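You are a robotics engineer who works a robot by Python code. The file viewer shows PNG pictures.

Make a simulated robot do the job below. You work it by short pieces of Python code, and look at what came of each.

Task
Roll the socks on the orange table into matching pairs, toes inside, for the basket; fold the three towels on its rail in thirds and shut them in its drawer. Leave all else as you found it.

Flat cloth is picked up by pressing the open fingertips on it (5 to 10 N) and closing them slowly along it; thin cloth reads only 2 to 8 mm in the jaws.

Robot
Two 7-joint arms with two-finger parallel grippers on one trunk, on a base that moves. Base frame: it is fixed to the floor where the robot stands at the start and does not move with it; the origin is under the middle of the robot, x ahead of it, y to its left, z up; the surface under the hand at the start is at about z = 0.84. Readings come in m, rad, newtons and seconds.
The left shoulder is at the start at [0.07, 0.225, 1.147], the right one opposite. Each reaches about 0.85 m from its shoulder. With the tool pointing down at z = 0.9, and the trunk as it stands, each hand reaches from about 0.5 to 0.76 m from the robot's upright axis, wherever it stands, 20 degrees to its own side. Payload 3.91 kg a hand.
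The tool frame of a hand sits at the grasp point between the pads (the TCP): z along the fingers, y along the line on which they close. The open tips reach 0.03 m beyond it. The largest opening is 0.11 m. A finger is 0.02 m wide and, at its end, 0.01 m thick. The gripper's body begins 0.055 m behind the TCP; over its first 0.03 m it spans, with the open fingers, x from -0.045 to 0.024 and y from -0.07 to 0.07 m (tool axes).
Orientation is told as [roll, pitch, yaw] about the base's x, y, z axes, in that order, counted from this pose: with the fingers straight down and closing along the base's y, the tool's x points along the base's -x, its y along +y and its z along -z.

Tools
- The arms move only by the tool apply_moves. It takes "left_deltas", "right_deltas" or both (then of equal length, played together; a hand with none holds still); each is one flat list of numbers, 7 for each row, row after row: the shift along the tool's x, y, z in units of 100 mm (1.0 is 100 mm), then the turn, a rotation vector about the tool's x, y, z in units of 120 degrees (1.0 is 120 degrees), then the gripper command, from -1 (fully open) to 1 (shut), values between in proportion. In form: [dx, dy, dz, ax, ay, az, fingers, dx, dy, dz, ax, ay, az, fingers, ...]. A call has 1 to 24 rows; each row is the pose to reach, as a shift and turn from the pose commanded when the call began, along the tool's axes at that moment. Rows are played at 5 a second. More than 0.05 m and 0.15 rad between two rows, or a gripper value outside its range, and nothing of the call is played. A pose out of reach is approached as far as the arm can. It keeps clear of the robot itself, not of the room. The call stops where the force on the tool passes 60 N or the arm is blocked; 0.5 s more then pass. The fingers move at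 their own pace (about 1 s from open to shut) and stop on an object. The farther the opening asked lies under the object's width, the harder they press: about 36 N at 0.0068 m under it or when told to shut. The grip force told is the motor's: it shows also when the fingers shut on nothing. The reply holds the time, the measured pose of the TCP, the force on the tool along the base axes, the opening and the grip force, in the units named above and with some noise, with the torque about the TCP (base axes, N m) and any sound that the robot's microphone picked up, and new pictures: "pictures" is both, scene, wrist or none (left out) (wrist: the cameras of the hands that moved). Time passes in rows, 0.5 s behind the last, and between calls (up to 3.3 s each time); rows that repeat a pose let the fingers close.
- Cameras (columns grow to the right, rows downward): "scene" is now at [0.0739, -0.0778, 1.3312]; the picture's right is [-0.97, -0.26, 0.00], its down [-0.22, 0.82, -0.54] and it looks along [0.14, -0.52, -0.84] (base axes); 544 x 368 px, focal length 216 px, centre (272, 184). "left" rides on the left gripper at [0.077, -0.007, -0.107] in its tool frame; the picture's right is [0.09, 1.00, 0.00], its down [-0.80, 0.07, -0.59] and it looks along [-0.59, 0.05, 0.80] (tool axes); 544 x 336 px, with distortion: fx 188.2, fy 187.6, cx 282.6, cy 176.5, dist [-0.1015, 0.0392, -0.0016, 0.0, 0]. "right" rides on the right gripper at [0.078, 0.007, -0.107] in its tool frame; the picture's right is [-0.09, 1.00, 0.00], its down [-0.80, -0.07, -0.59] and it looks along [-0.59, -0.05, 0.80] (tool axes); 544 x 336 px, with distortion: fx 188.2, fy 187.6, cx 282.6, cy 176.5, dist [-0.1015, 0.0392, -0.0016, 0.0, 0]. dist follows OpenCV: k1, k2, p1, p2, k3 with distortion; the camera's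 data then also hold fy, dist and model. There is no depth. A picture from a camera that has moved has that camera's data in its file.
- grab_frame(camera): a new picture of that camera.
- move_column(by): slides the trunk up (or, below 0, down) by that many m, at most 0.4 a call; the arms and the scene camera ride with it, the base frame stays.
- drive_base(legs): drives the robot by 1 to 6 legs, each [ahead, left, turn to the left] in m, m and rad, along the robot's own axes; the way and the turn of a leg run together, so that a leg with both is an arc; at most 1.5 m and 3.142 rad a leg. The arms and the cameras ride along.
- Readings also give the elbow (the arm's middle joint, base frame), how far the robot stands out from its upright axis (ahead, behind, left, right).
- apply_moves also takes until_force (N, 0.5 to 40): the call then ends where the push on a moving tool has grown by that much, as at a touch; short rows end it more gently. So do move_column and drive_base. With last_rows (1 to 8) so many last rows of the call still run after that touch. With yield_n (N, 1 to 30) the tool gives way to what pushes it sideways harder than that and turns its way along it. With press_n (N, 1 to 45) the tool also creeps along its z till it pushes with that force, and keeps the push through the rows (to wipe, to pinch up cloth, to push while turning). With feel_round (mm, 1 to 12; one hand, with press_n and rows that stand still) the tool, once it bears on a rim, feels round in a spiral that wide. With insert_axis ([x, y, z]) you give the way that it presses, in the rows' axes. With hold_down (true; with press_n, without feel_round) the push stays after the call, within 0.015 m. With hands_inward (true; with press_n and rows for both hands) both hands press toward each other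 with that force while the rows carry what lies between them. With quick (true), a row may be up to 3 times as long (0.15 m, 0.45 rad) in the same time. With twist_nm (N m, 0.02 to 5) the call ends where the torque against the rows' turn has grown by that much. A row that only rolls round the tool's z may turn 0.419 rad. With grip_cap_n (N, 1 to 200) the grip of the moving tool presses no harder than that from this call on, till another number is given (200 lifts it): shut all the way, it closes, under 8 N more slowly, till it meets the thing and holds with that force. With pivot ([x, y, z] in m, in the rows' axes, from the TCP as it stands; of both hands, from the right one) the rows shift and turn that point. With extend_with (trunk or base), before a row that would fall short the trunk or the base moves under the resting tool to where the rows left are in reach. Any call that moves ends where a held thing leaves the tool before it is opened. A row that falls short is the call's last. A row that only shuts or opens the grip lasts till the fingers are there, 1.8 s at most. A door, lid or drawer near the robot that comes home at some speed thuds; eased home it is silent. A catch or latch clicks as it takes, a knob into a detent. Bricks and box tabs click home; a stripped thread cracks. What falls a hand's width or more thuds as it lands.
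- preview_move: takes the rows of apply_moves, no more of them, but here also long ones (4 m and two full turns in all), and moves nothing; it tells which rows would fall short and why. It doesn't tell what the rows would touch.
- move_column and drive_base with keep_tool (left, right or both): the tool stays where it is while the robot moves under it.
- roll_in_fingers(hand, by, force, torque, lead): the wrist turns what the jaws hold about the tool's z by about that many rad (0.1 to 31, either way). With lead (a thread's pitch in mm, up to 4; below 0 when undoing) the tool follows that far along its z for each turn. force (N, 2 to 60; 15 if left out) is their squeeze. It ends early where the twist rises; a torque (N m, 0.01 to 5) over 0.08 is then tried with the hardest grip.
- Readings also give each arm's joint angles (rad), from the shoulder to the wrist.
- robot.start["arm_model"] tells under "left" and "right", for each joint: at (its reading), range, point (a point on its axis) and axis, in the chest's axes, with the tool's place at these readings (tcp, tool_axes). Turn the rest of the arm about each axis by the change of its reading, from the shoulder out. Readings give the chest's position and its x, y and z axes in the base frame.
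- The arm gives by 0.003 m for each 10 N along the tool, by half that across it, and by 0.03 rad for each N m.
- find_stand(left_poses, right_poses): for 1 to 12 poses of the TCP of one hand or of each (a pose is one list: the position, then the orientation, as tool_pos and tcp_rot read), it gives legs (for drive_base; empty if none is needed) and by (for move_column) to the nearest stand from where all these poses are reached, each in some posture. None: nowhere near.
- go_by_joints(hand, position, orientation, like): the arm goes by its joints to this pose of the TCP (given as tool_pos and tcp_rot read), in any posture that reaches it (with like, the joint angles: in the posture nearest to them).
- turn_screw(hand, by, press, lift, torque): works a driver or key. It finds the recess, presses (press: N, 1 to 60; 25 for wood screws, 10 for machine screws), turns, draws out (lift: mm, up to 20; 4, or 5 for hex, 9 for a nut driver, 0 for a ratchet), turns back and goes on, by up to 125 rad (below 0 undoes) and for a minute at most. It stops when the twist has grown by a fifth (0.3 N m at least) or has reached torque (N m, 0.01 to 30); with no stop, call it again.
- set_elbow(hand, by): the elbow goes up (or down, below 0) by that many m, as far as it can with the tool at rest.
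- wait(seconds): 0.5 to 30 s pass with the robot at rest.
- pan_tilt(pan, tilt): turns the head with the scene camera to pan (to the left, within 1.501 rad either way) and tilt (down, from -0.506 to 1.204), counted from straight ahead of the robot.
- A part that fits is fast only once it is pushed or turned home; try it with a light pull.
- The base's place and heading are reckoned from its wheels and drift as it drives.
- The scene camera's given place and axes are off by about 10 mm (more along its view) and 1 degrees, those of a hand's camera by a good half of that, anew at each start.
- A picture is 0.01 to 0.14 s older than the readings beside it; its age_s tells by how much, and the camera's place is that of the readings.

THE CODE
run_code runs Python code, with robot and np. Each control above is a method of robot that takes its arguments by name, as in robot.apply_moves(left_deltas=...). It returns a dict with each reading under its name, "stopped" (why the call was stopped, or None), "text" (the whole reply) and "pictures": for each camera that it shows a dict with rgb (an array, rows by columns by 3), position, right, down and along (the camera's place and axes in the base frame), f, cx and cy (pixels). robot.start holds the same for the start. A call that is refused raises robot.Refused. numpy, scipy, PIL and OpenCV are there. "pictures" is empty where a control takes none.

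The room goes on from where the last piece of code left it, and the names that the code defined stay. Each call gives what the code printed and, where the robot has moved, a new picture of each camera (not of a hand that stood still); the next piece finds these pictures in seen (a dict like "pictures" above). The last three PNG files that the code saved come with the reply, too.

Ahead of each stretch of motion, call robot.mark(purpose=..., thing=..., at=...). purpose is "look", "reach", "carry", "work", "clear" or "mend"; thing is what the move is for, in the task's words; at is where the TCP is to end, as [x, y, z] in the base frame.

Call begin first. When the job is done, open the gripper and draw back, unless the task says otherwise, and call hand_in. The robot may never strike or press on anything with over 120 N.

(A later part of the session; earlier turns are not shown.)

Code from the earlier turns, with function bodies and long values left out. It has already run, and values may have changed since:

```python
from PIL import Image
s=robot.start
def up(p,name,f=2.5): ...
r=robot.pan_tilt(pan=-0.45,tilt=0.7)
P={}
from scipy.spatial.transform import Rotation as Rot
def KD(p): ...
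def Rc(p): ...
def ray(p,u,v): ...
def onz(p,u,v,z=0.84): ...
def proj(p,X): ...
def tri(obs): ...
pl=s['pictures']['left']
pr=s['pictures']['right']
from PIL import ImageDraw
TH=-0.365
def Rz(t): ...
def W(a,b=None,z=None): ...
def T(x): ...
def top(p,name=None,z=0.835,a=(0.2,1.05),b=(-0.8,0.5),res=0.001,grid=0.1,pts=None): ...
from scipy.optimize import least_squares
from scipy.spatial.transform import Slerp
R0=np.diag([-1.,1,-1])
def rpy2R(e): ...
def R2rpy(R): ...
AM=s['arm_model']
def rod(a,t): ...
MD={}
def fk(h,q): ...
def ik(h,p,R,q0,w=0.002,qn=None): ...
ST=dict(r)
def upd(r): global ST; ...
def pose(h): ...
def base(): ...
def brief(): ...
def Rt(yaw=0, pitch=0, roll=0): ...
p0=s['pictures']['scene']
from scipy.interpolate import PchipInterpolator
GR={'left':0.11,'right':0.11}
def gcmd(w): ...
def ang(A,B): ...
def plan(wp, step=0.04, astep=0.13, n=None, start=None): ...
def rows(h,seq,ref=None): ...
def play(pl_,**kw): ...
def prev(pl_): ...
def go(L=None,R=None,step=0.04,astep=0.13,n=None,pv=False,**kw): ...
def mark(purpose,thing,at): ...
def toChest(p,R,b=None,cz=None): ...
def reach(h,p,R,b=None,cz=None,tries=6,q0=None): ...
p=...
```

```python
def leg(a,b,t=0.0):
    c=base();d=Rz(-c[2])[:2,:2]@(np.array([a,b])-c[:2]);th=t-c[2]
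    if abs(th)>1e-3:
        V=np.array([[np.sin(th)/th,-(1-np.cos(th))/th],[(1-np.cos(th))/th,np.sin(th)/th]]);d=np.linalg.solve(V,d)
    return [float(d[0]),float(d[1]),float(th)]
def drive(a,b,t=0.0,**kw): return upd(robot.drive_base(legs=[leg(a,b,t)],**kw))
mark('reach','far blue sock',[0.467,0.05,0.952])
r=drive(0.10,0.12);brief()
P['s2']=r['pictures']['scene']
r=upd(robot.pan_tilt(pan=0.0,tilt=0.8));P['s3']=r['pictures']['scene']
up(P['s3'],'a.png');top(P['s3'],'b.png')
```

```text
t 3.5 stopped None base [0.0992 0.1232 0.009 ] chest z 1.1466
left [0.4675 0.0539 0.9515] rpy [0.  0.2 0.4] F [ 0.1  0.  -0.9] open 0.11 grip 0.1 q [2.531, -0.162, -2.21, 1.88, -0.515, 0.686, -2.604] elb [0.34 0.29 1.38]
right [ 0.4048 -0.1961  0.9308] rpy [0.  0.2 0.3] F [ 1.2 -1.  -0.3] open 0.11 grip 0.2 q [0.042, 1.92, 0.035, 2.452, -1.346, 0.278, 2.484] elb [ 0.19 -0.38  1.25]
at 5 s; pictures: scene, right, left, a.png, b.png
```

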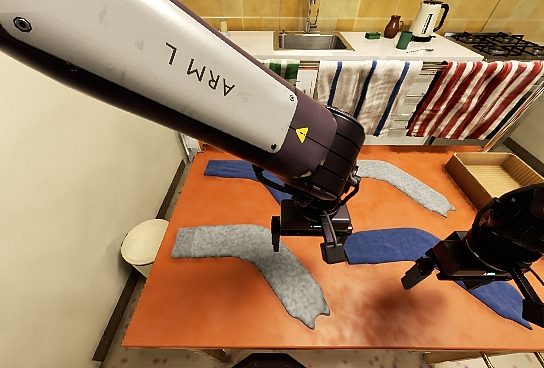

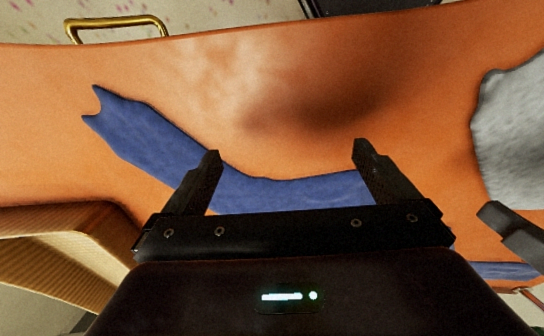

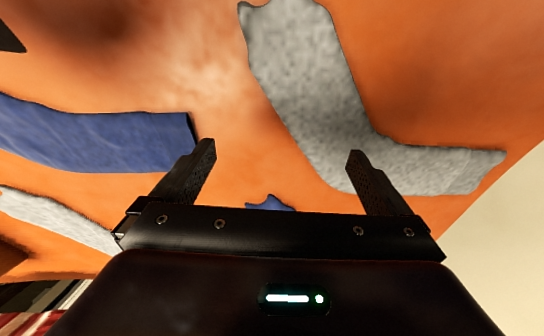

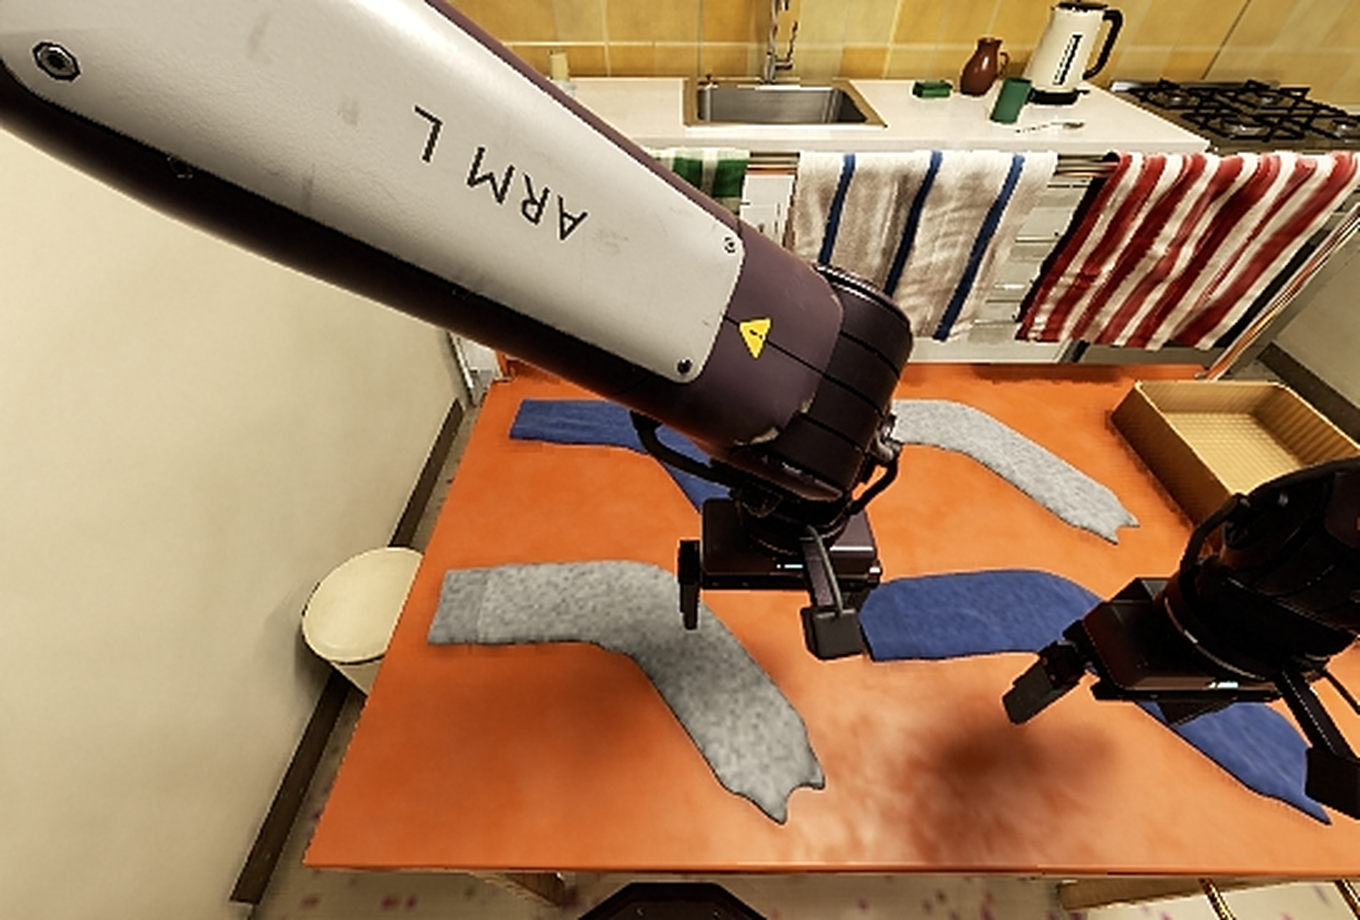

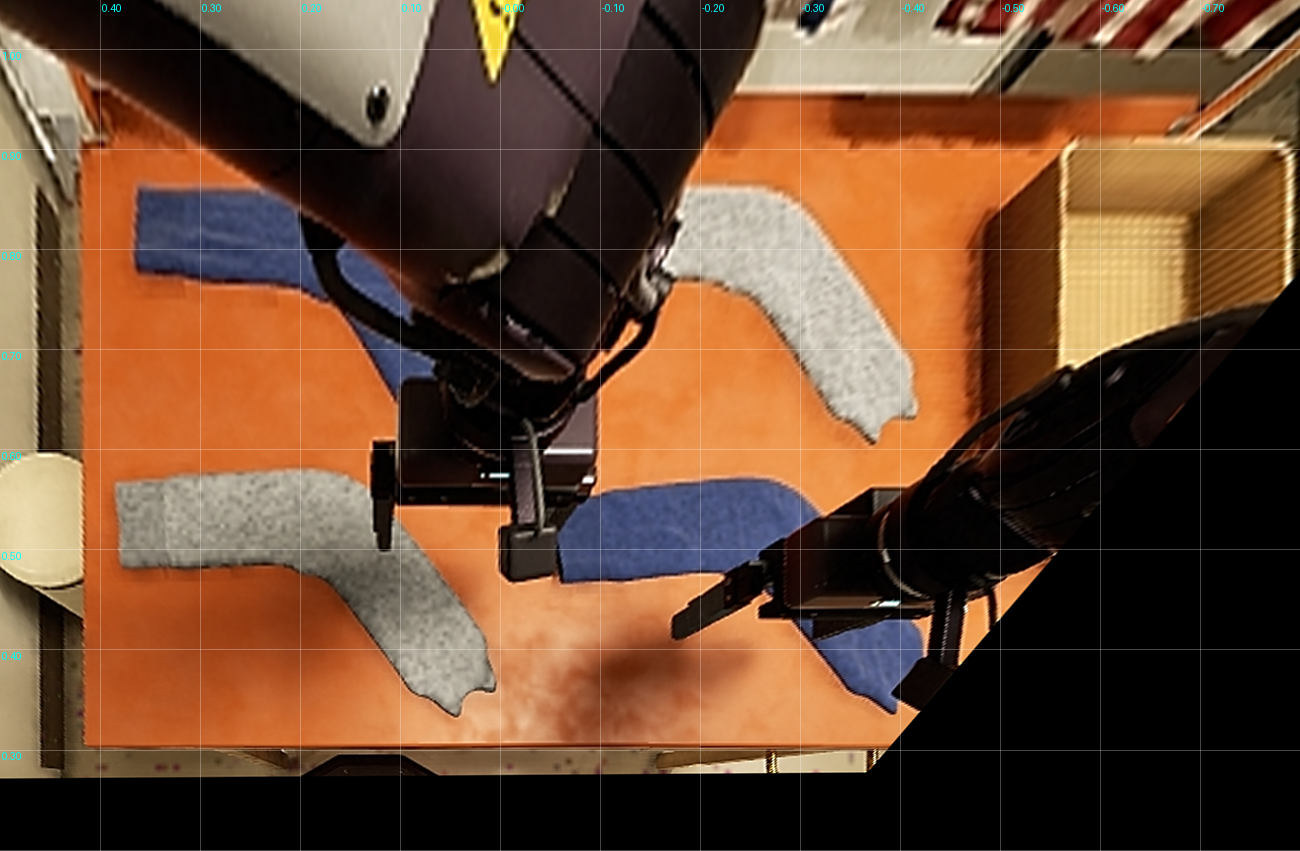

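```python
P['l1']=seen['left'];P['r1']=seen['right']
top(P['l1'],'a.png',a=(0.3,0.8),b=(-0.3,0.45),res=0.0007)
Lw=[((0.80,0.33,0.94),Rt(0,-20),0.06)];Rw=[((0.655,0.06,0.94),Rt(52),0.06)]
go(Lw,Rw,pv=True)
go([Lw[0],((0.83,0.33,0.86),None,None)],[Rw[0],((0.655,0.06,0.86),None,None)],pv=True)
```

```text
11 rows; left hand would fall short: row 6, 7, 8, 9, 10, 11 (row 6: joint 3, 7 at its end (1 is at the shoulder); short by 0.042 m and 0.035 rad; another posture of the arm reaches the last pose; with extend_with the robot looks for a place from which the rows are in reach)
right hand would fall short: row 8, 9, 10, 11 (row 8: joint 1, 2 at its end (1 is at the shoulder); short by 0.007 m and 0.017 rad; another posture of the arm reaches the last pose; with extend_with the robot looks for a place from which the rows are in reach)
18 rows; left hand would fall short: row 5, 6, 7, 8, 9, 10, 11, 12, 13, 14, 15, 16, 17, 18 (row 5: joint 3, 7 at its end (1 is at the shoulder); short by 0.021 m and 0.017 rad; another posture of the arm reaches the last pose; with extend_with the robot looks for a place from which the rows are in reach)
right hand would fall short: row 8, 9, 10, 11, 12, 13, 14, 15, 16, 17, 18 (row 8: joint 1, 2 at its end (1 is at the shoulder); short by 0.019 m and 0.052 rad; another posture of the arm reaches the last pose; with extend_with the robot looks for a place from which the rows are in reach)
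at 5 s; pictures: scene, a.png
```

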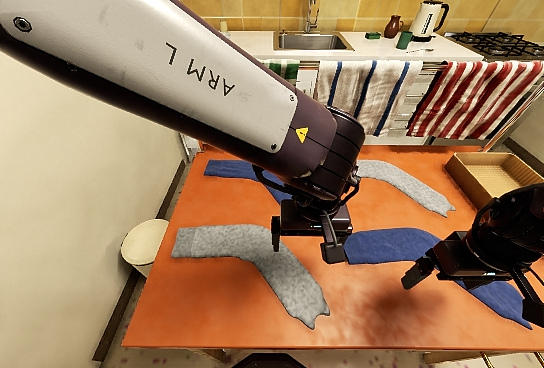

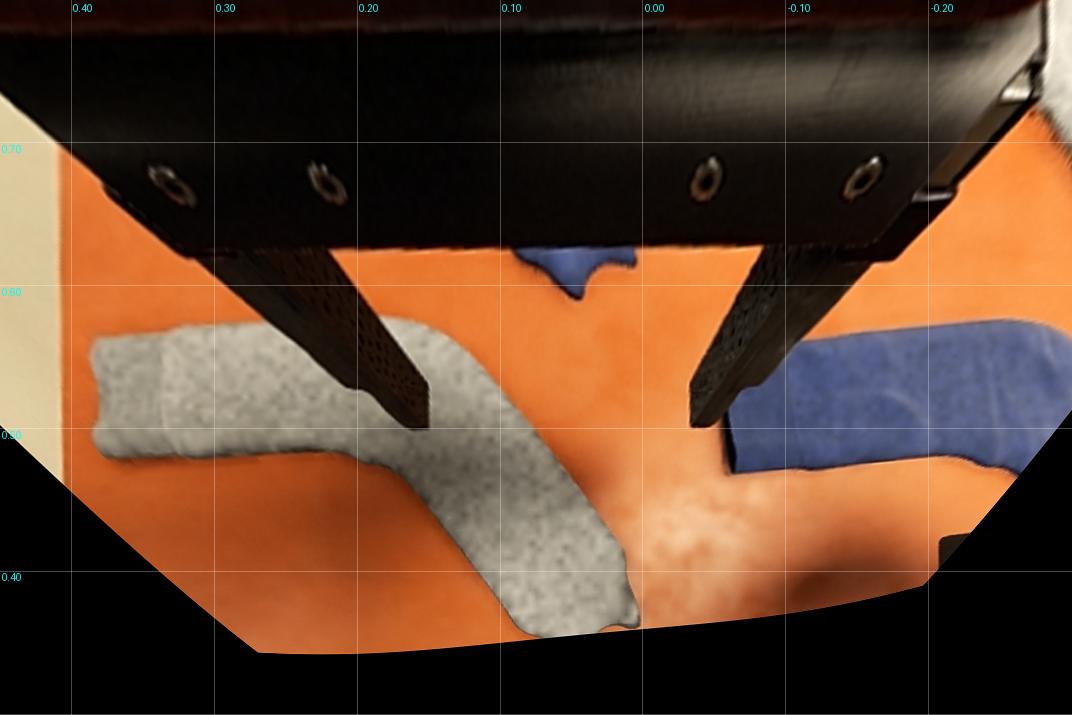

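```python
def family(h,p,R,b=None,cz=None,N=40,show=True):
    pc,Rc_=toChest(p,R,b,cz);rng=np.random.default_rng(1);S=[]
    for i in range(N):
        q,e=ik(h,pc,Rc_,rng.uniform(*MD[h]['rg'].T),w=0.0002)
        if e<0.002:
            rg=MD[h]['rg'];mg=np.min(np.minimum(q-rg[:,0],rg[:,1]-q)[:6]);S.append((q,mg,fk(h,q)[2][3]))
    S.sort(key=lambda x:x[0][2]);out=[]
    for x in S:
        if not out or np.abs(out[-1][0]-x[0]).max()>0.25: out.append(x)
    if show:
        for q,mg,el in out: print('  ',np.round(q,2),'margin %.2f'%mg,'elbow',np.round(el,2))
    return out
print('left cuff far');family('left',(0.825,0.33,0.865),Rt(180,20))
print('right toe far');family('right',(0.655,0.06,0.865),Rt(52-180))
print('right toe near');family('right',(0.40,-0.37,0.865),Rt(52-180),b=(-0.08,-0.2,0))
print('right wind');family('right',(0.42,-0.2,1.05),Rt(0,0,90),b=(-0.08,-0.2,0))
```

```text
left cuff far
   [ 1.83  0.17 -2.54  0.88 -0.67  0.47 -0.59] margin 0.03 elbow [0.36 0.27 0.06]
   [ 1.7   0.23 -2.17  0.77 -0.95  0.29 -0.89] margin 0.40 elbow [0.36 0.28 0.03]
   [ 1.61  0.26 -1.88  0.68 -1.09  0.1  -1.09] margin 0.38 elbow [0.36 0.29 0.01]
   [ 1.52  0.26 -1.6   0.61 -1.18 -0.11 -1.25] margin 0.29 elbow [ 0.36  0.29 -0.02]
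   [ 1.33  0.25 -0.93  0.55 -1.24 -0.65 -1.58] margin 0.23 elbow [ 0.36  0.29 -0.06]
   [ 0.88 -0.08 -0.05  0.94  0.44 -1.47  2.78] margin 0.32 elbow [ 0.31  0.2  -0.17]
   [ 0.94 -0.14 -0.01  0.85  0.75 -1.41  2.47] margin 0.26 elbow [ 0.32  0.19 -0.16]
   [ 1.03 -0.21  0.12  0.74  0.99 -1.29  2.19] margin 0.19 elbow [ 0.33  0.17 -0.13]
   [ 1.16 -0.29  0.42  0.62  1.17 -1.03  1.91] margin 0.12 elbow [ 0.34  0.15 -0.1 ]
   [ 1.59 -0.35  1.83  0.67  1.1   0.09  1.18] margin 0.05 elbow [0.35 0.14 0.  ]
   [ 1.8  -0.29  2.45  0.86  0.74  0.44  0.74] margin 0.12 elbow [0.35 0.16 0.05]
right toe far
   [ 2.03  0.08 -2.43  1.39 -0.82  0.59 -1.13] margin 0.14 elbow [ 0.34 -0.23  0.12]
   [ 1.74  0.24 -1.93  1.26 -1.32  0.26 -1.44] margin 0.15 elbow [ 0.36 -0.27  0.04]
right toe near
   [ 2.1   0.52 -2.36  1.81 -0.98  0.33 -1.27] margin 0.21 elbow [ 0.31 -0.36  0.12]
   [ 1.9   0.63 -2.07  1.77 -1.22  0.2  -1.37] margin 0.24 elbow [ 0.31 -0.39  0.07]
   [ 1.67  0.69 -1.77  1.73 -1.43  0.06 -1.44] margin 0.04 elbow [ 0.31 -0.4   0.02]
right wind
   [ 1.96  0.67 -2.53  1.75  0.86  0.56 -2.92] margin 0.03 elbow [ 0.3  -0.4   0.08]
   [ 1.39  0.94 -1.64  1.81  0.05  0.7   2.95] margin 0.70 elbow [ 0.26 -0.45 -0.03]
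   [ 1.13  0.92 -1.27  1.81 -0.23  0.69  2.8 ] margin 0.71 elbow [ 0.25 -0.45 -0.08]
   [ 0.95  0.86 -1.    1.79 -0.46  0.66  2.68] margin 0.72 elbow [ 0.24 -0.44 -0.11]
   [ 0.7   0.64 -0.56  1.74 -0.91  0.54  2.45] margin 0.55 elbow [ 0.24 -0.39 -0.18]
   [ 0.58  0.31 -0.17  1.66 -1.37  0.29  2.25] margin 0.09 elbow [ 0.24 -0.31 -0.23]
at 5 s; pictures: none, as the robot has not moved
```

```python
def fromChest(x,b=None,cz=None):
    b=base() if b is None else b;cz=ST['chest position'][2] if cz is None else cz
    return (np.array(x)+[0.004,0,0])@Rz(b[2]).T+[b[0],b[1],cz]
def jpath(h,p,R,like):
    pc,Rc_=toChest(p,R);q1,e=ik(h,pc,Rc_,np.array(like),w=0.0005);q0=np.array(ST[h+'_joint angles'])
    print(h,'goal',q1,e)
    for t in np.linspace(0,1,9):
        a,B,pts=fk(h,q0+(q1-q0)*t);print('  ',fromChest(a),'z',np.round(B[:,2],2),'elb',np.round(fromChest(pts[3]),2))
    return q1
qL=jpath('left',(0.79,0.33,0.96),Rt(180,20),[1.9,0.3,-2.2,1.1,-0.95,0.3,-0.8])
qR=jpath('right',(0.655,0.06,0.96),Rt(52),[2.1,0.1,-2.3,1.4,-0.9,0.7,2.0])
def gj(h,p,R,like):
    return upd(robot.go_by_joints(hand=h,position=[float(x) for x in W(p)],orientation=[float(x) for x in R2rpy(Rz(TH)@R)],like=[float(x) for x in like]))
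```

```text
left goal [ 1.9775  0.3548 -2.2084  1.0919 -1.0319  0.3225 -0.7717] 1.0080701684963171e-07
   [0.4661 0.0554 0.9542] z [ 0. -0. -1.] elb [0.35 0.29 1.38]
   [0.5139 0.0451 0.9726] z [ 0.06 -0.1  -0.99] elb [0.36 0.31 1.37]
   [0.5644 0.0481 0.9887] z [ 0.12 -0.16 -0.98] elb [0.38 0.33 1.36]
   [0.6156 0.0648 1.0004] z [ 0.18 -0.2  -0.96] elb [0.39 0.35 1.34]
   [0.6649 0.0952 1.0062] z [ 0.24 -0.21 -0.95] elb [0.41 0.37 1.33]
   [0.7098 0.1385 1.0049] z [ 0.3  -0.19 -0.93] elb [0.42 0.39 1.31]
   [0.7473 0.1934 0.9964] z [ 0.33 -0.15 -0.93] elb [0.43 0.41 1.29]
   [0.7748 0.258  0.981 ] z [ 0.35 -0.08 -0.93] elb [0.43 0.42 1.27]
   [0.79 0.33 0.96] z [ 0.34 -0.   -0.94] elb [0.44 0.44 1.25]
right goal [ 2.2023  0.1101 -2.3592  1.4093 -0.9641  0.7294  1.944 ] 1.3739833842077196e-07
   [ 0.4043 -0.1946  0.9338] z [ 0. -0. -1.] elb [ 0.19 -0.38  1.25]
   [ 0.4324 -0.1609  0.9206] z [ 0.02  0.3  -0.95] elb [ 0.18 -0.4   1.18]
   [ 0.4643 -0.1049  0.9132] z [ 0.    0.55 -0.83] elb [ 0.21 -0.4   1.12]
   [ 0.4909 -0.0341  0.9141] z [-0.08  0.7  -0.71] elb [ 0.27 -0.38  1.08]
   [0.5059 0.038  0.9177] z [-0.21  0.73 -0.65] elb [ 0.33 -0.34  1.08]
   [0.514  0.094  0.9152] z [-0.32  0.66 -0.68] elb [ 0.4  -0.3   1.11]
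   [0.5321 0.1187 0.9062] z [-0.34  0.49 -0.8 ] elb [ 0.44 -0.24  1.17]
   [0.5789 0.1052 0.9094] z [-0.23  0.27 -0.93] elb [ 0.45 -0.18  1.24]
   [0.655 0.06  0.96 ] z [ 0.  0. -1.] elb [ 0.42 -0.11  1.31]
at 5 s; pictures: none, as the robot has not moved
```

```python
mark('reach','cuff of the far blue sock',(0.79,0.33,0.96))
r=gj('left',(0.79,0.33,0.96),Rt(180,20),qL);brief()
P['s4']=robot.grab_frame(camera='scene')['pictures']['scene']
mark('reach','toe of the far blue sock',(0.655,0.06,0.96))
r=gj('right',(0.655,0.06,0.96),Rt(52),qR);brief()
def snap(*c):
    return [robot.grab_frame(camera=x)['pictures'][x] for x in c]
P['s5'],P['l5'],P['r5']=snap('scene','left','right')
def side(ims,name):
    I=Image.new('RGB',(sum(i.width for i in ims),max(i.height for i in ims)));x=0
    for i in ims: I.paste(i,(x,0));x+=i.width
    I.save(name)
top(P['s4'],'a.png')
side([top(P['l5'],a=(0.5,1.0),b=(0.0,0.45),res=0.0007,grid=0.05),top(P['r5'],a=(0.5,1.0),b=(-0.1,0.35),res=0.0007,grid=0.05)],'b.png')
```

```text
t 8.2 stopped None base [0.0993 0.1234 0.009 ] chest z 1.1469
left [0.7899 0.3305 0.9605] rpy [  -0.3   19.9 -179.9] F [-0.4 -1.4 -2.8] open 0.11 grip 0.1 q [1.97, 0.375, -2.166, 1.1, -1.065, 0.291, -0.791] elb [0.43 0.45 1.25]
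right [ 0.4044 -0.196   0.9309] rpy [0.1 0.2 0.4] F [ 0.3 -2.5 -1.5] open 0.11 grip 0.1 q [0.058, 1.915, 0.019, 2.454, -1.349, 0.276, 2.478] elb [ 0.19 -0.38  1.25]
t 13.5 stopped None base [0.0993 0.1234 0.009 ] chest z 1.1471
left [0.7902 0.3313 0.9599] rpy [  -0.2   19.9 -180. ] F [-0.7 -1.1 -2.1] open 0.11 grip 0.1 q [1.974, 0.379, -2.164, 1.108, -1.066, 0.286, -0.787] elb [0.43 0.45 1.25]
right [0.6549 0.0603 0.96  ] rpy [ 0.3  0.1 52. ] F [-0.4 -1.8 -0.3] open 0.11 grip 0.1 q [2.182, 0.138, -2.297, 1.407, -1.042, 0.695, 1.902] elb [ 0.42 -0.12  1.31]
at 14 s; pictures: scene, right, left, a.png, b.png
```

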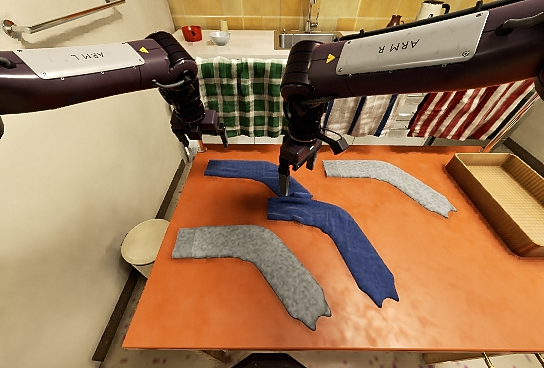

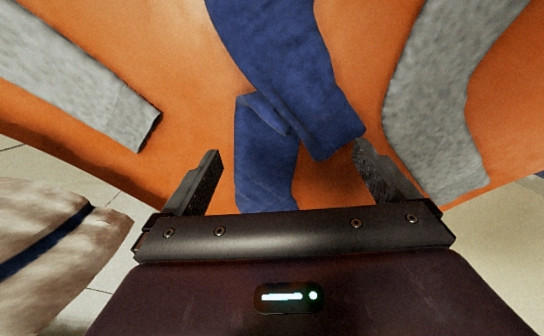

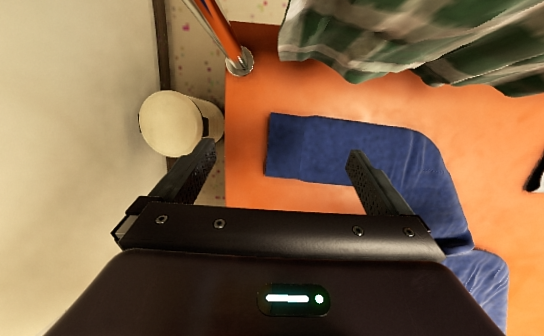

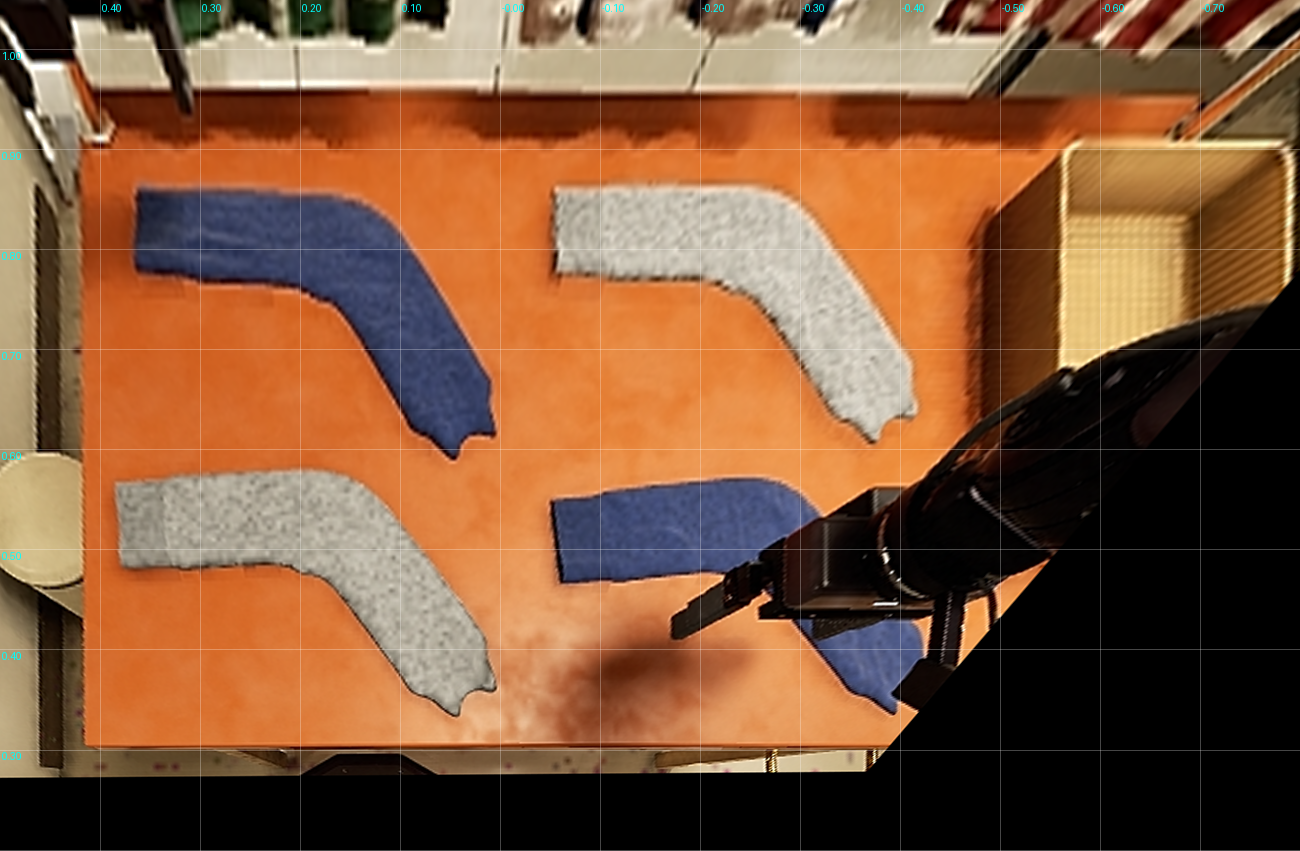

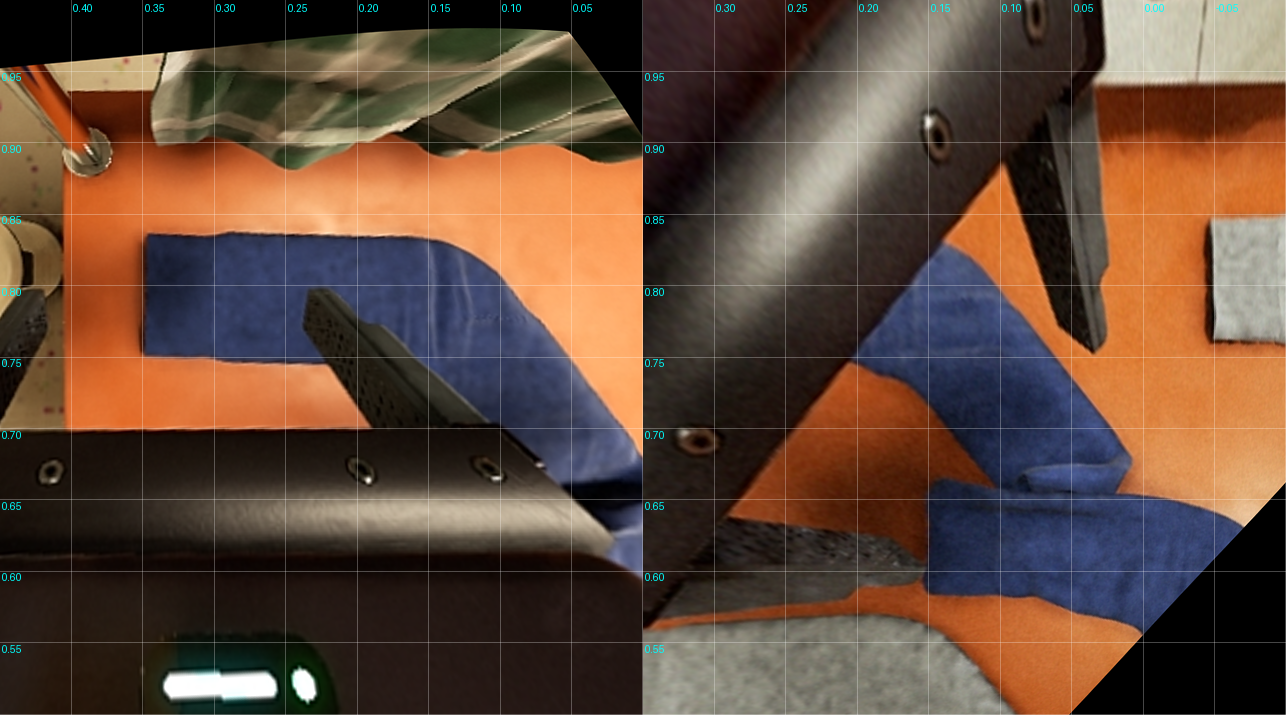

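```python
top(P['s5'],'a.png',a=(0.28,0.98),b=(-0.5,0.45),res=0.0007,grid=0.05)
up(P['r5'],'b.png');up(P['s5'],'c.png')
print(ST['text'])
```

```text
clock: 13.5
left_tool_pos: [0.8564, 0.0274, 0.9599]
left_tcp_rot: [-0.004, 0.347, 2.777]
left_force: [-1.1, -0.8, -2.1]
left_ft_torque: [0.15, -0.43, -0.08]
left_opening: 0.11
left_grip_force: 0.1
left_joint angles: [1.974, 0.379, -2.164, 1.108, -1.066, 0.286, -0.787]
left_elbow: [0.564, 0.265, 1.249]
right_tool_pos: [0.6333, -0.1774, 0.96]
right_tcp_rot: [0.005, 0.002, 0.543]
right_force: [-1.0, -1.5, -0.3]
right_ft_torque: [0.08, -0.09, 0.01]
right_opening: 0.11
right_grip_force: 0.1
right_joint angles: [2.182, 0.138, -2.297, 1.407, -1.042, 0.695, 1.902]
right_elbow: [0.351, -0.266, 1.308]
trunk travel left (down, up): [-0.642, 0.298]
robot x, y, heading: [0.1368, 0.0798, -0.356]
stands out: [0.75, 0.26, 0.4, 0.33]
chest position: [0.1426, 0.081, 1.1471]
chest axes: [[0.9367, -0.3501, -0.0052], [0.3502, 0.9367, -0.0005], [0.0051, -0.0013, 1.0]]
head pan, tilt: [0.0, 0.801]
at 14 s; pictures: a.png, b.png, c.png
```

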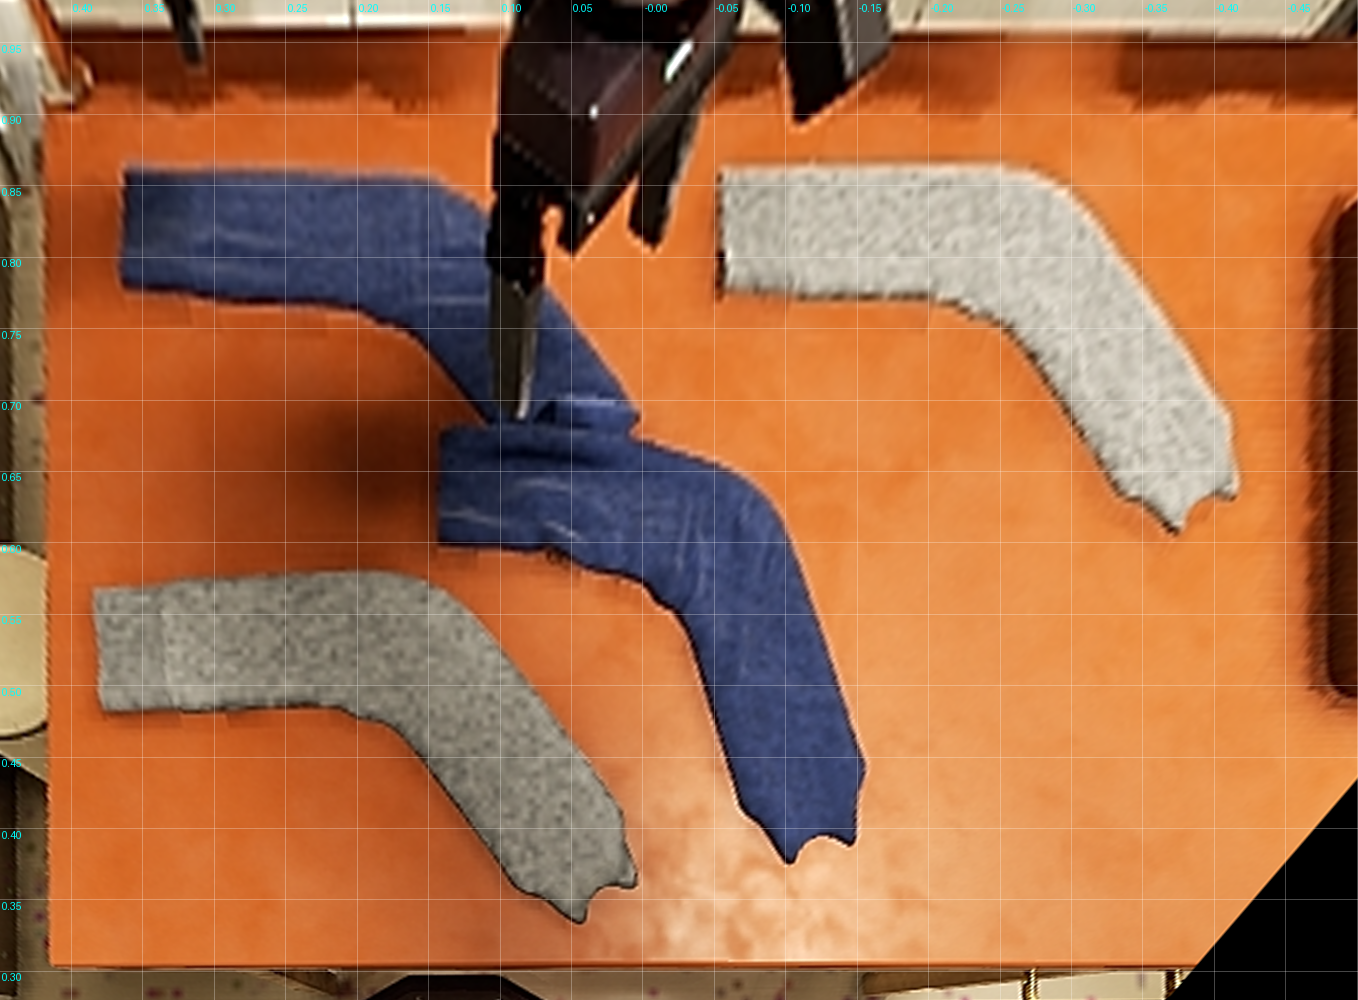

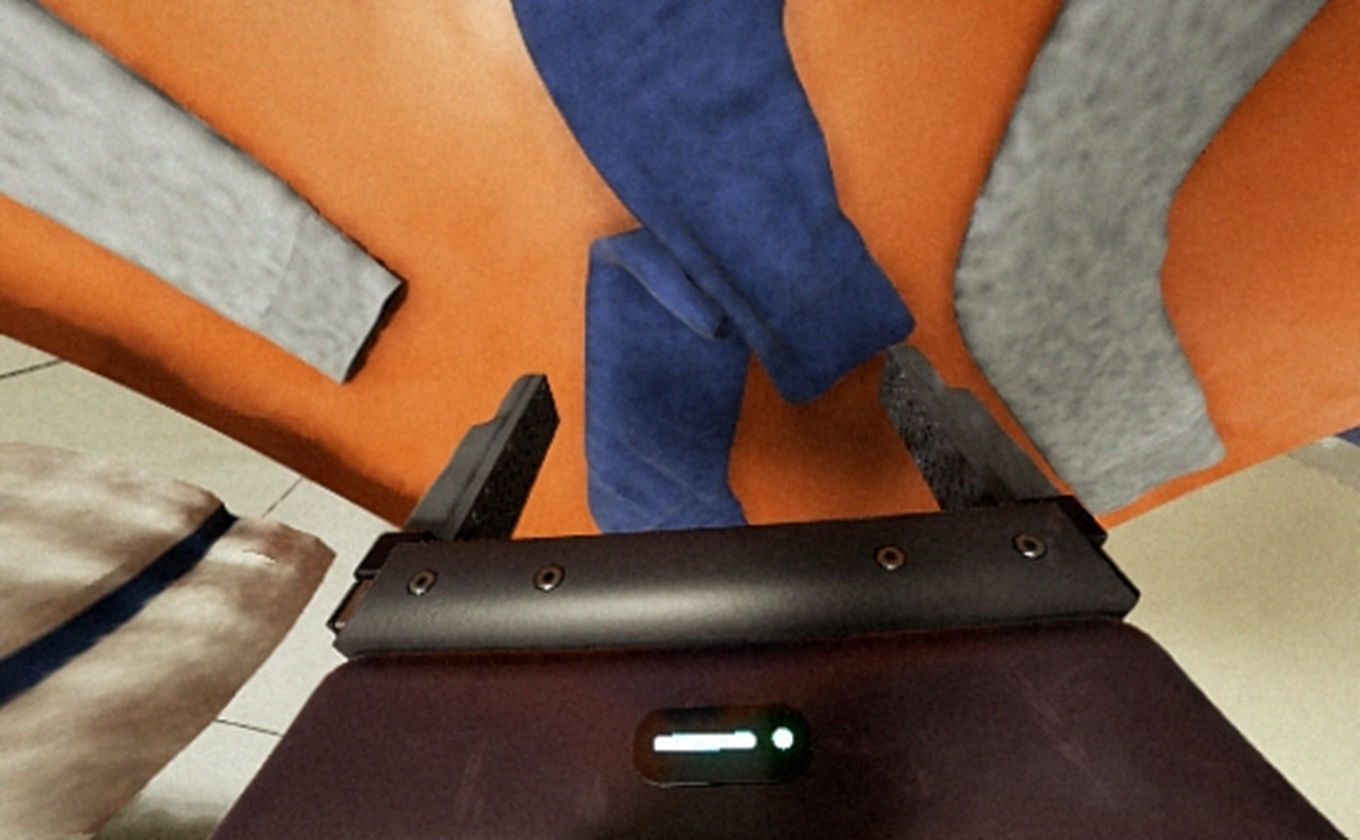

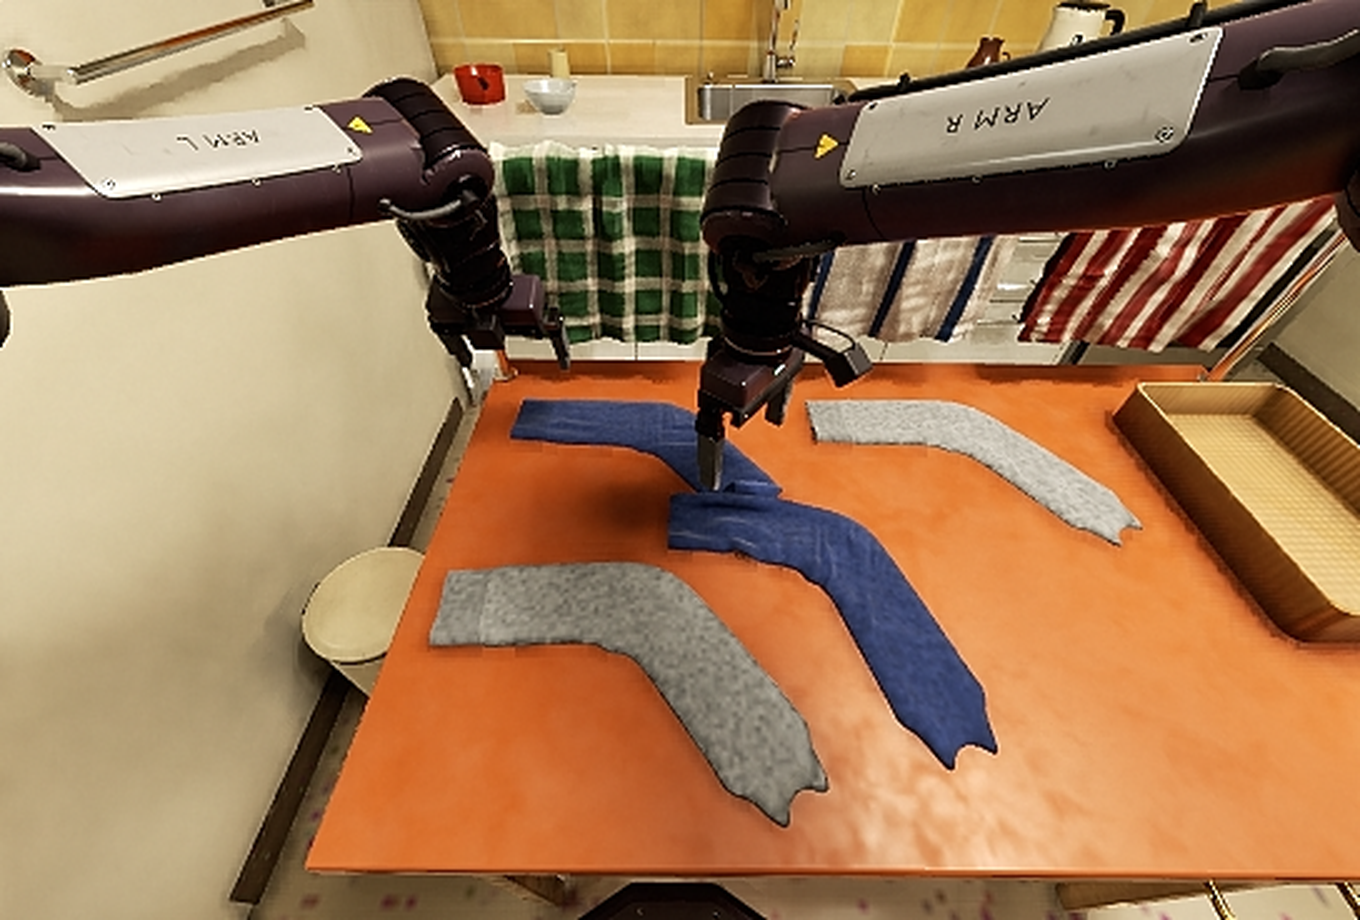

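```python
def crop(p,c,w=60,f=6,pts=None,h=None):
    h=h or w;x0,y0=int(c[0]-w),int(c[1]-h)
    I=Image.fromarray(p['rgb']).crop((x0,y0,x0+2*w,y0+2*h)).resize((2*w*f,2*h*f),Image.BICUBIC);d=ImageDraw.Draw(I)
    for q in (pts if pts is not None else []):
        x,y=(q[0]-x0)*f,(q[1]-y0)*f;d.ellipse([x-2,y-2,x+2,y+2],fill=(0,255,0))
    for g in range((x0//20+1)*20,x0+2*w,20): d.text(((g-x0)*f,0),f'|{g}',fill=(0,255,255))
    for g in range((y0//20+1)*20,y0+2*h,20): d.text((0,(g-y0)*f-5),f'-{g}',fill=(0,255,255))
    return I
def tips(h):
    p,R=pose(h);w=ST[h+'_opening']/2
    return W(np.array([p+R@np.array([x,sg*(w+t),0.03]) for sg in(-1,1) for x in(-0.01,0.01) for t in(0,0.01)]))
def stack(ims,name):
    I=Image.new('RGB',(max(i.width for i in ims),sum(i.height for i in ims)));y=0
    for i in ims: I.paste(i,(0,y));y+=i.height
    I.save(name)
stack([crop(P['l5'],(285,160),110,6,proj(P['l5'],tips('left')),35),crop(P['r5'],(285,160),110,6,proj(P['r5'],tips('right')),35)],'a.png')
stack([crop(P['s5'],(255,160),90,7,proj(P['s5'],np.r_[tips('left'),tips('right')]),55)],'b.png')
for nm,o in dict(cuffTL=[(P['s5'],521/2.5,400/2.5),(P['l5'],271,112.5)],cuffBL=[(P['s5'],509/2.5,437/2.5),(P['l5'],265,176)],gcuff=[(P['s5'],812/2.5,443/2.5),(P['r5'],407/2.5,283/2.5)],gcuff2=[(P['s5'],806/2.5,402/2.5),(P['r5'],345/2.5,384/2.5)],bcuff=[(P['s5'],668/2.5,548/2.5),(P['r5'],916/2.5,325/2.5)]).items():
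    X,e=tri(o);print(nm,T(X),e)
```

```text
cuffTL [0.8338 0.351  0.859 ] [array([ 1.5, -0.3]), array([-4.3,  1.3])]
cuffBL [0.7572 0.3519 0.859 ] [array([ 1.2, -0.1]), array([-2.9,  0.7])]
gcuff [ 0.7389 -0.0383  0.8679] [array([0.3, 0.1]), array([0.6, 0.8])]
gcuff2 [ 0.7703 -0.0287  0.9082] [array([0.3, 0.4]), array([0.2, 1.5])]
bcuff [0.587 0.142 0.852] [array([0.4, 0.4]), array([0. , 1.3])]
at 14 s; pictures: a.png, b.png
```

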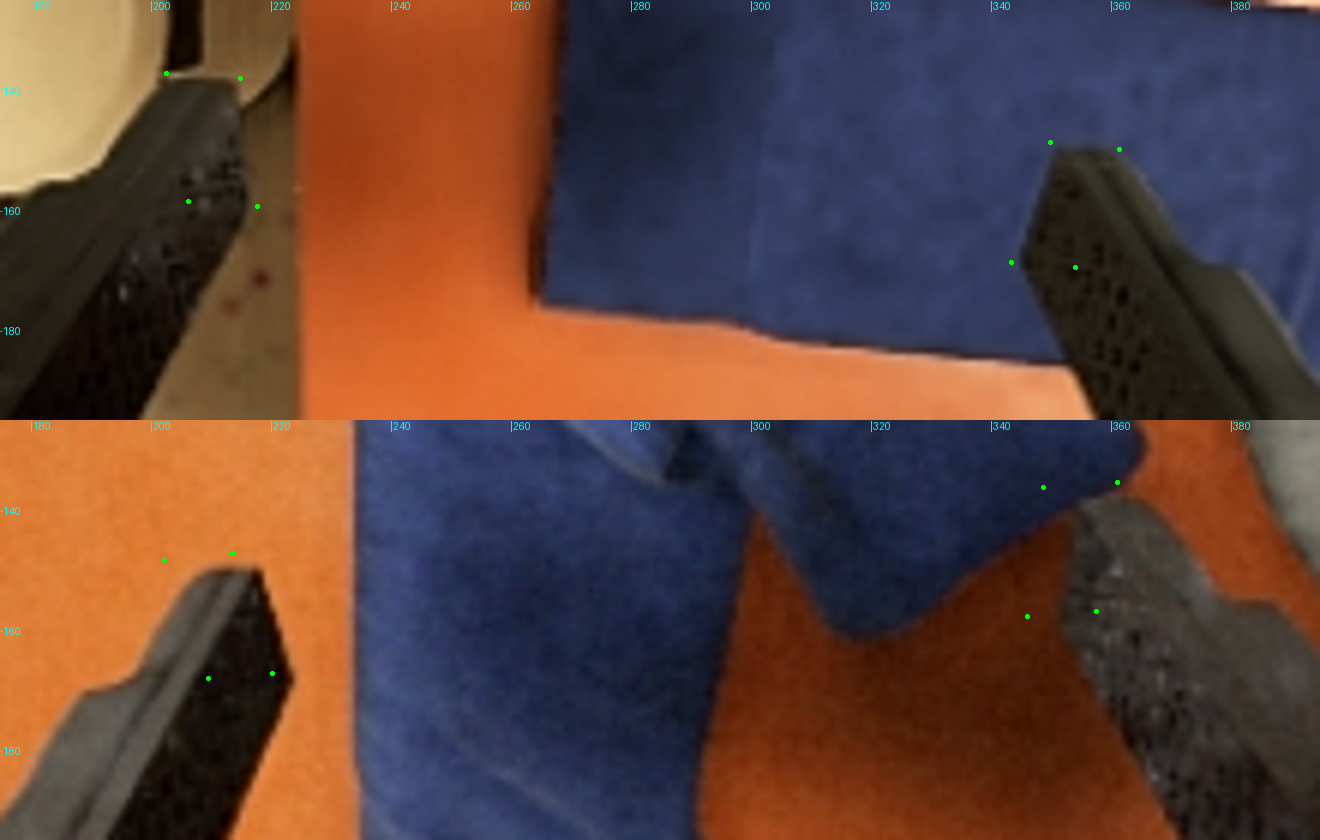

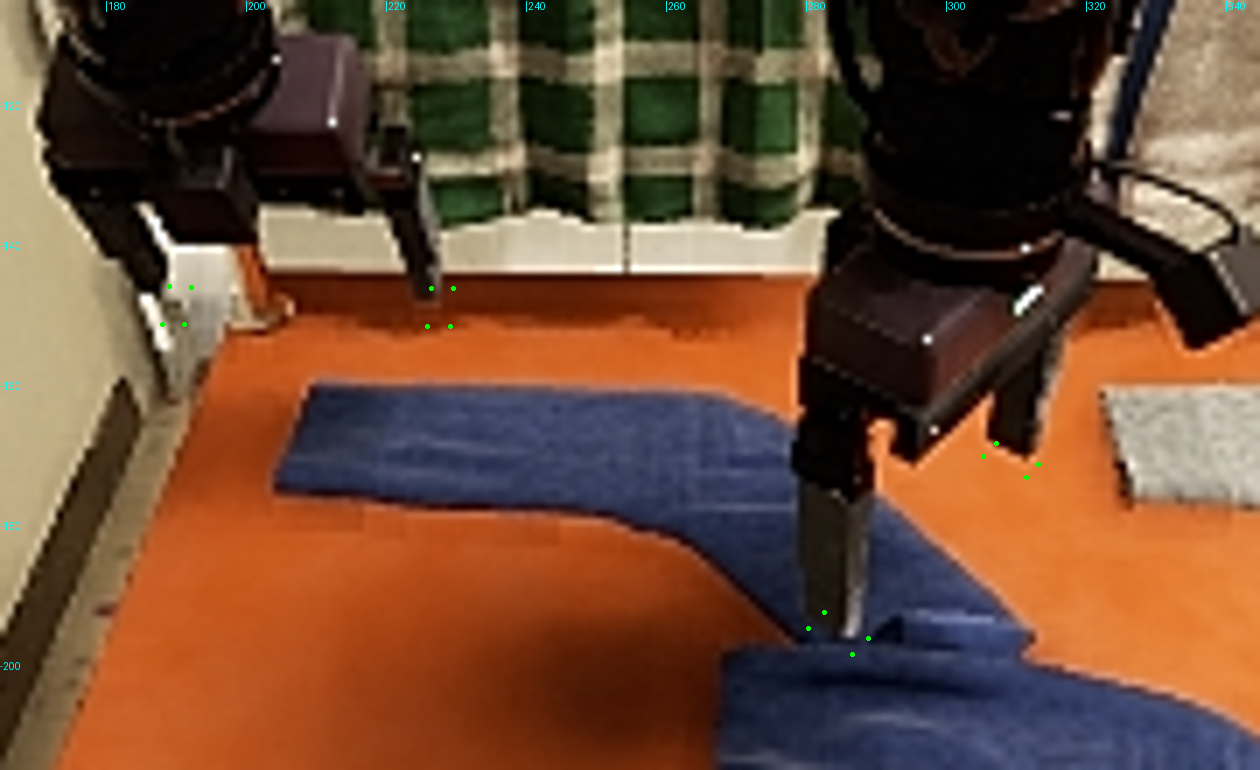

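```python
OFF={'scene':(-2.0,-3.3),'left':(0.3,0.3),'right':(4.5,1.5)}
def fix(p,c):
    q=dict(p);du,dv=OFF[c];f=p['f']
    R=Rc(p)@Rot.from_rotvec([dv/f,-du/f,0]).as_matrix()
    q['right'],q['down'],q['along']=R[:,0],R[:,1],R[:,2];return q
def snap(*c): return [fix(robot.grab_frame(camera=x)['pictures'][x],x) for x in c]
x=W(0.7,0.1,0.85);print(proj(fix(P['s5'],'scene'),x)-proj(P['s5'],x))
def hold(hs,n,w=None):
    out={}
    for h in hs:
        p,R=pose(h);ws=np.full(n,GR[h]) if w is None else (np.asarray(w[h]) if isinstance(w,dict) else np.asarray(w))
        out[h]=[(p,R,float(g)) for g in ws]
    return out
mark('reach','far blue sock',(0.785,0.315,0.892))
r=go([((0.781,0.315,0.895),None,0.05)],[((0.70,0.075,0.897),None,0.045)],step=0.02);brief()
S,Lp,Rp=snap('scene','left','right')
side([top(Lp,z=0.848,a=(0.65,0.95),b=(0.15,0.45),res=0.0005,grid=0.05),top(Rp,z=0.848,a=(0.55,0.85),b=(-0.08,0.22),res=0.0005,grid=0.05)],'b.png')
```

```text
[[-2.006  -3.3029]]
t 15.5 stopped None base [0.0992 0.1233 0.009 ] chest z 1.1468
left [0.7806 0.3136 0.895 ] rpy [   0.    20.2 -179.9] F [-0.1 -0.  -2.5] open 0.05 grip 0.1 q [1.868, 0.384, -2.159, 1.169, -0.979, 0.173, -0.719] elb [0.44 0.45 1.22]
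right [0.7    0.0747 0.8974] rpy [-0.2 -0.1 52. ] F [-0.1 -1.3 -0.2] open 0.0452 grip 0.0 q [1.934, 0.028, -2.265, 1.087, -1.107, 0.621, 1.752] elb [ 0.45 -0.09  1.24]
  >> left joints allow a turn about the tool's z of: [2.443, -4.189]
  >> right joints allow a turn about the tool's z of: [1.396, -4.887]
at 16 s; pictures: scene, right, left, b.png
```

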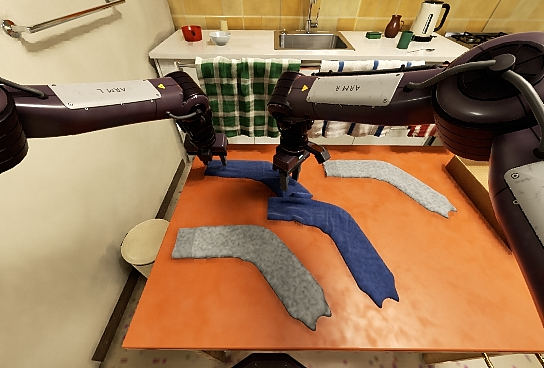

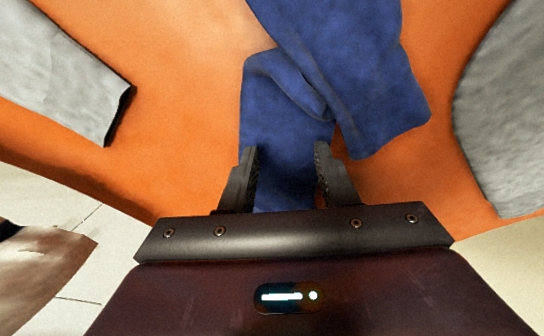

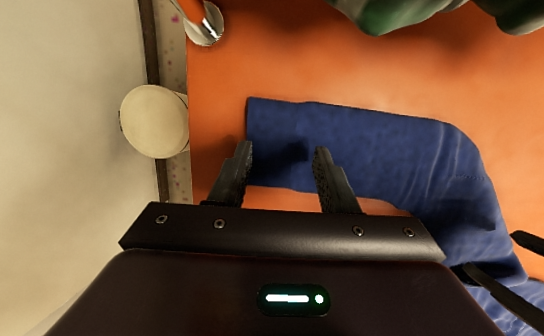

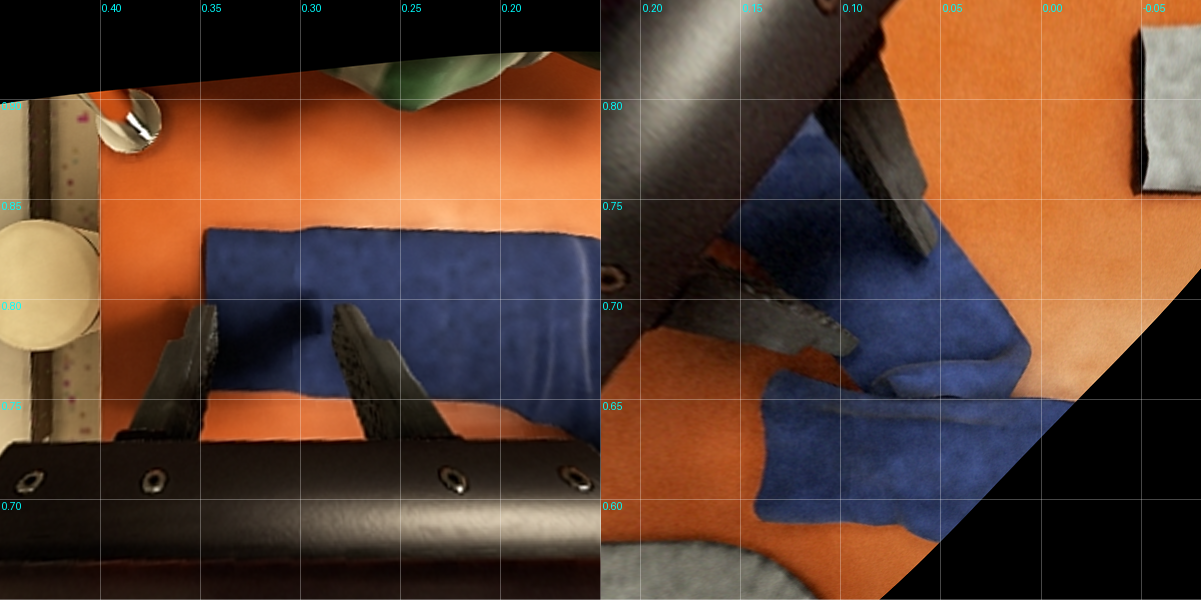

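```python
mark('reach','far blue sock',(0.79,0.313,0.873))
w={h:np.r_[np.full(9,GR[h]),np.linspace(GR[h],0,11)[1:],0,0,0] for h in GR}
r=play(hold(['left','right'],0,w),press_n=7);brief()
S,Lp,Rp=snap('scene','left','right')
side([crop(Lp,(285,150),110,3,h=90),crop(Rp,(285,150),110,3,h=90)],'a.png')
```

```text
t 29.1 stopped None base [0.0993 0.1234 0.009 ] chest z 1.1469
left [0.7913 0.3135 0.8738] rpy [   0.1   20.3 -179.8] F [-0.  -0.2  7.3] open 0.0047 grip 8.3 q [1.805, 0.344, -2.166, 1.077, -0.944, 0.182, -0.747] elb [0.45 0.44 1.2 ]
right [0.6998 0.0751 0.8721] rpy [ 0.  -0.3 52.1] F [ 2.1 -2.   7. ] open 0.003 grip 35.7 q [1.874, 0.024, -2.264, 1.061, -1.084, 0.585, 1.747] elb [ 0.46 -0.09  1.22]
  >> left joints allow a turn about the tool's z of: [2.443, -6.283]
  >> right joints allow a turn about the tool's z of: [1.571, -4.887]
at 29 s; pictures: scene, right, left, a.png
```

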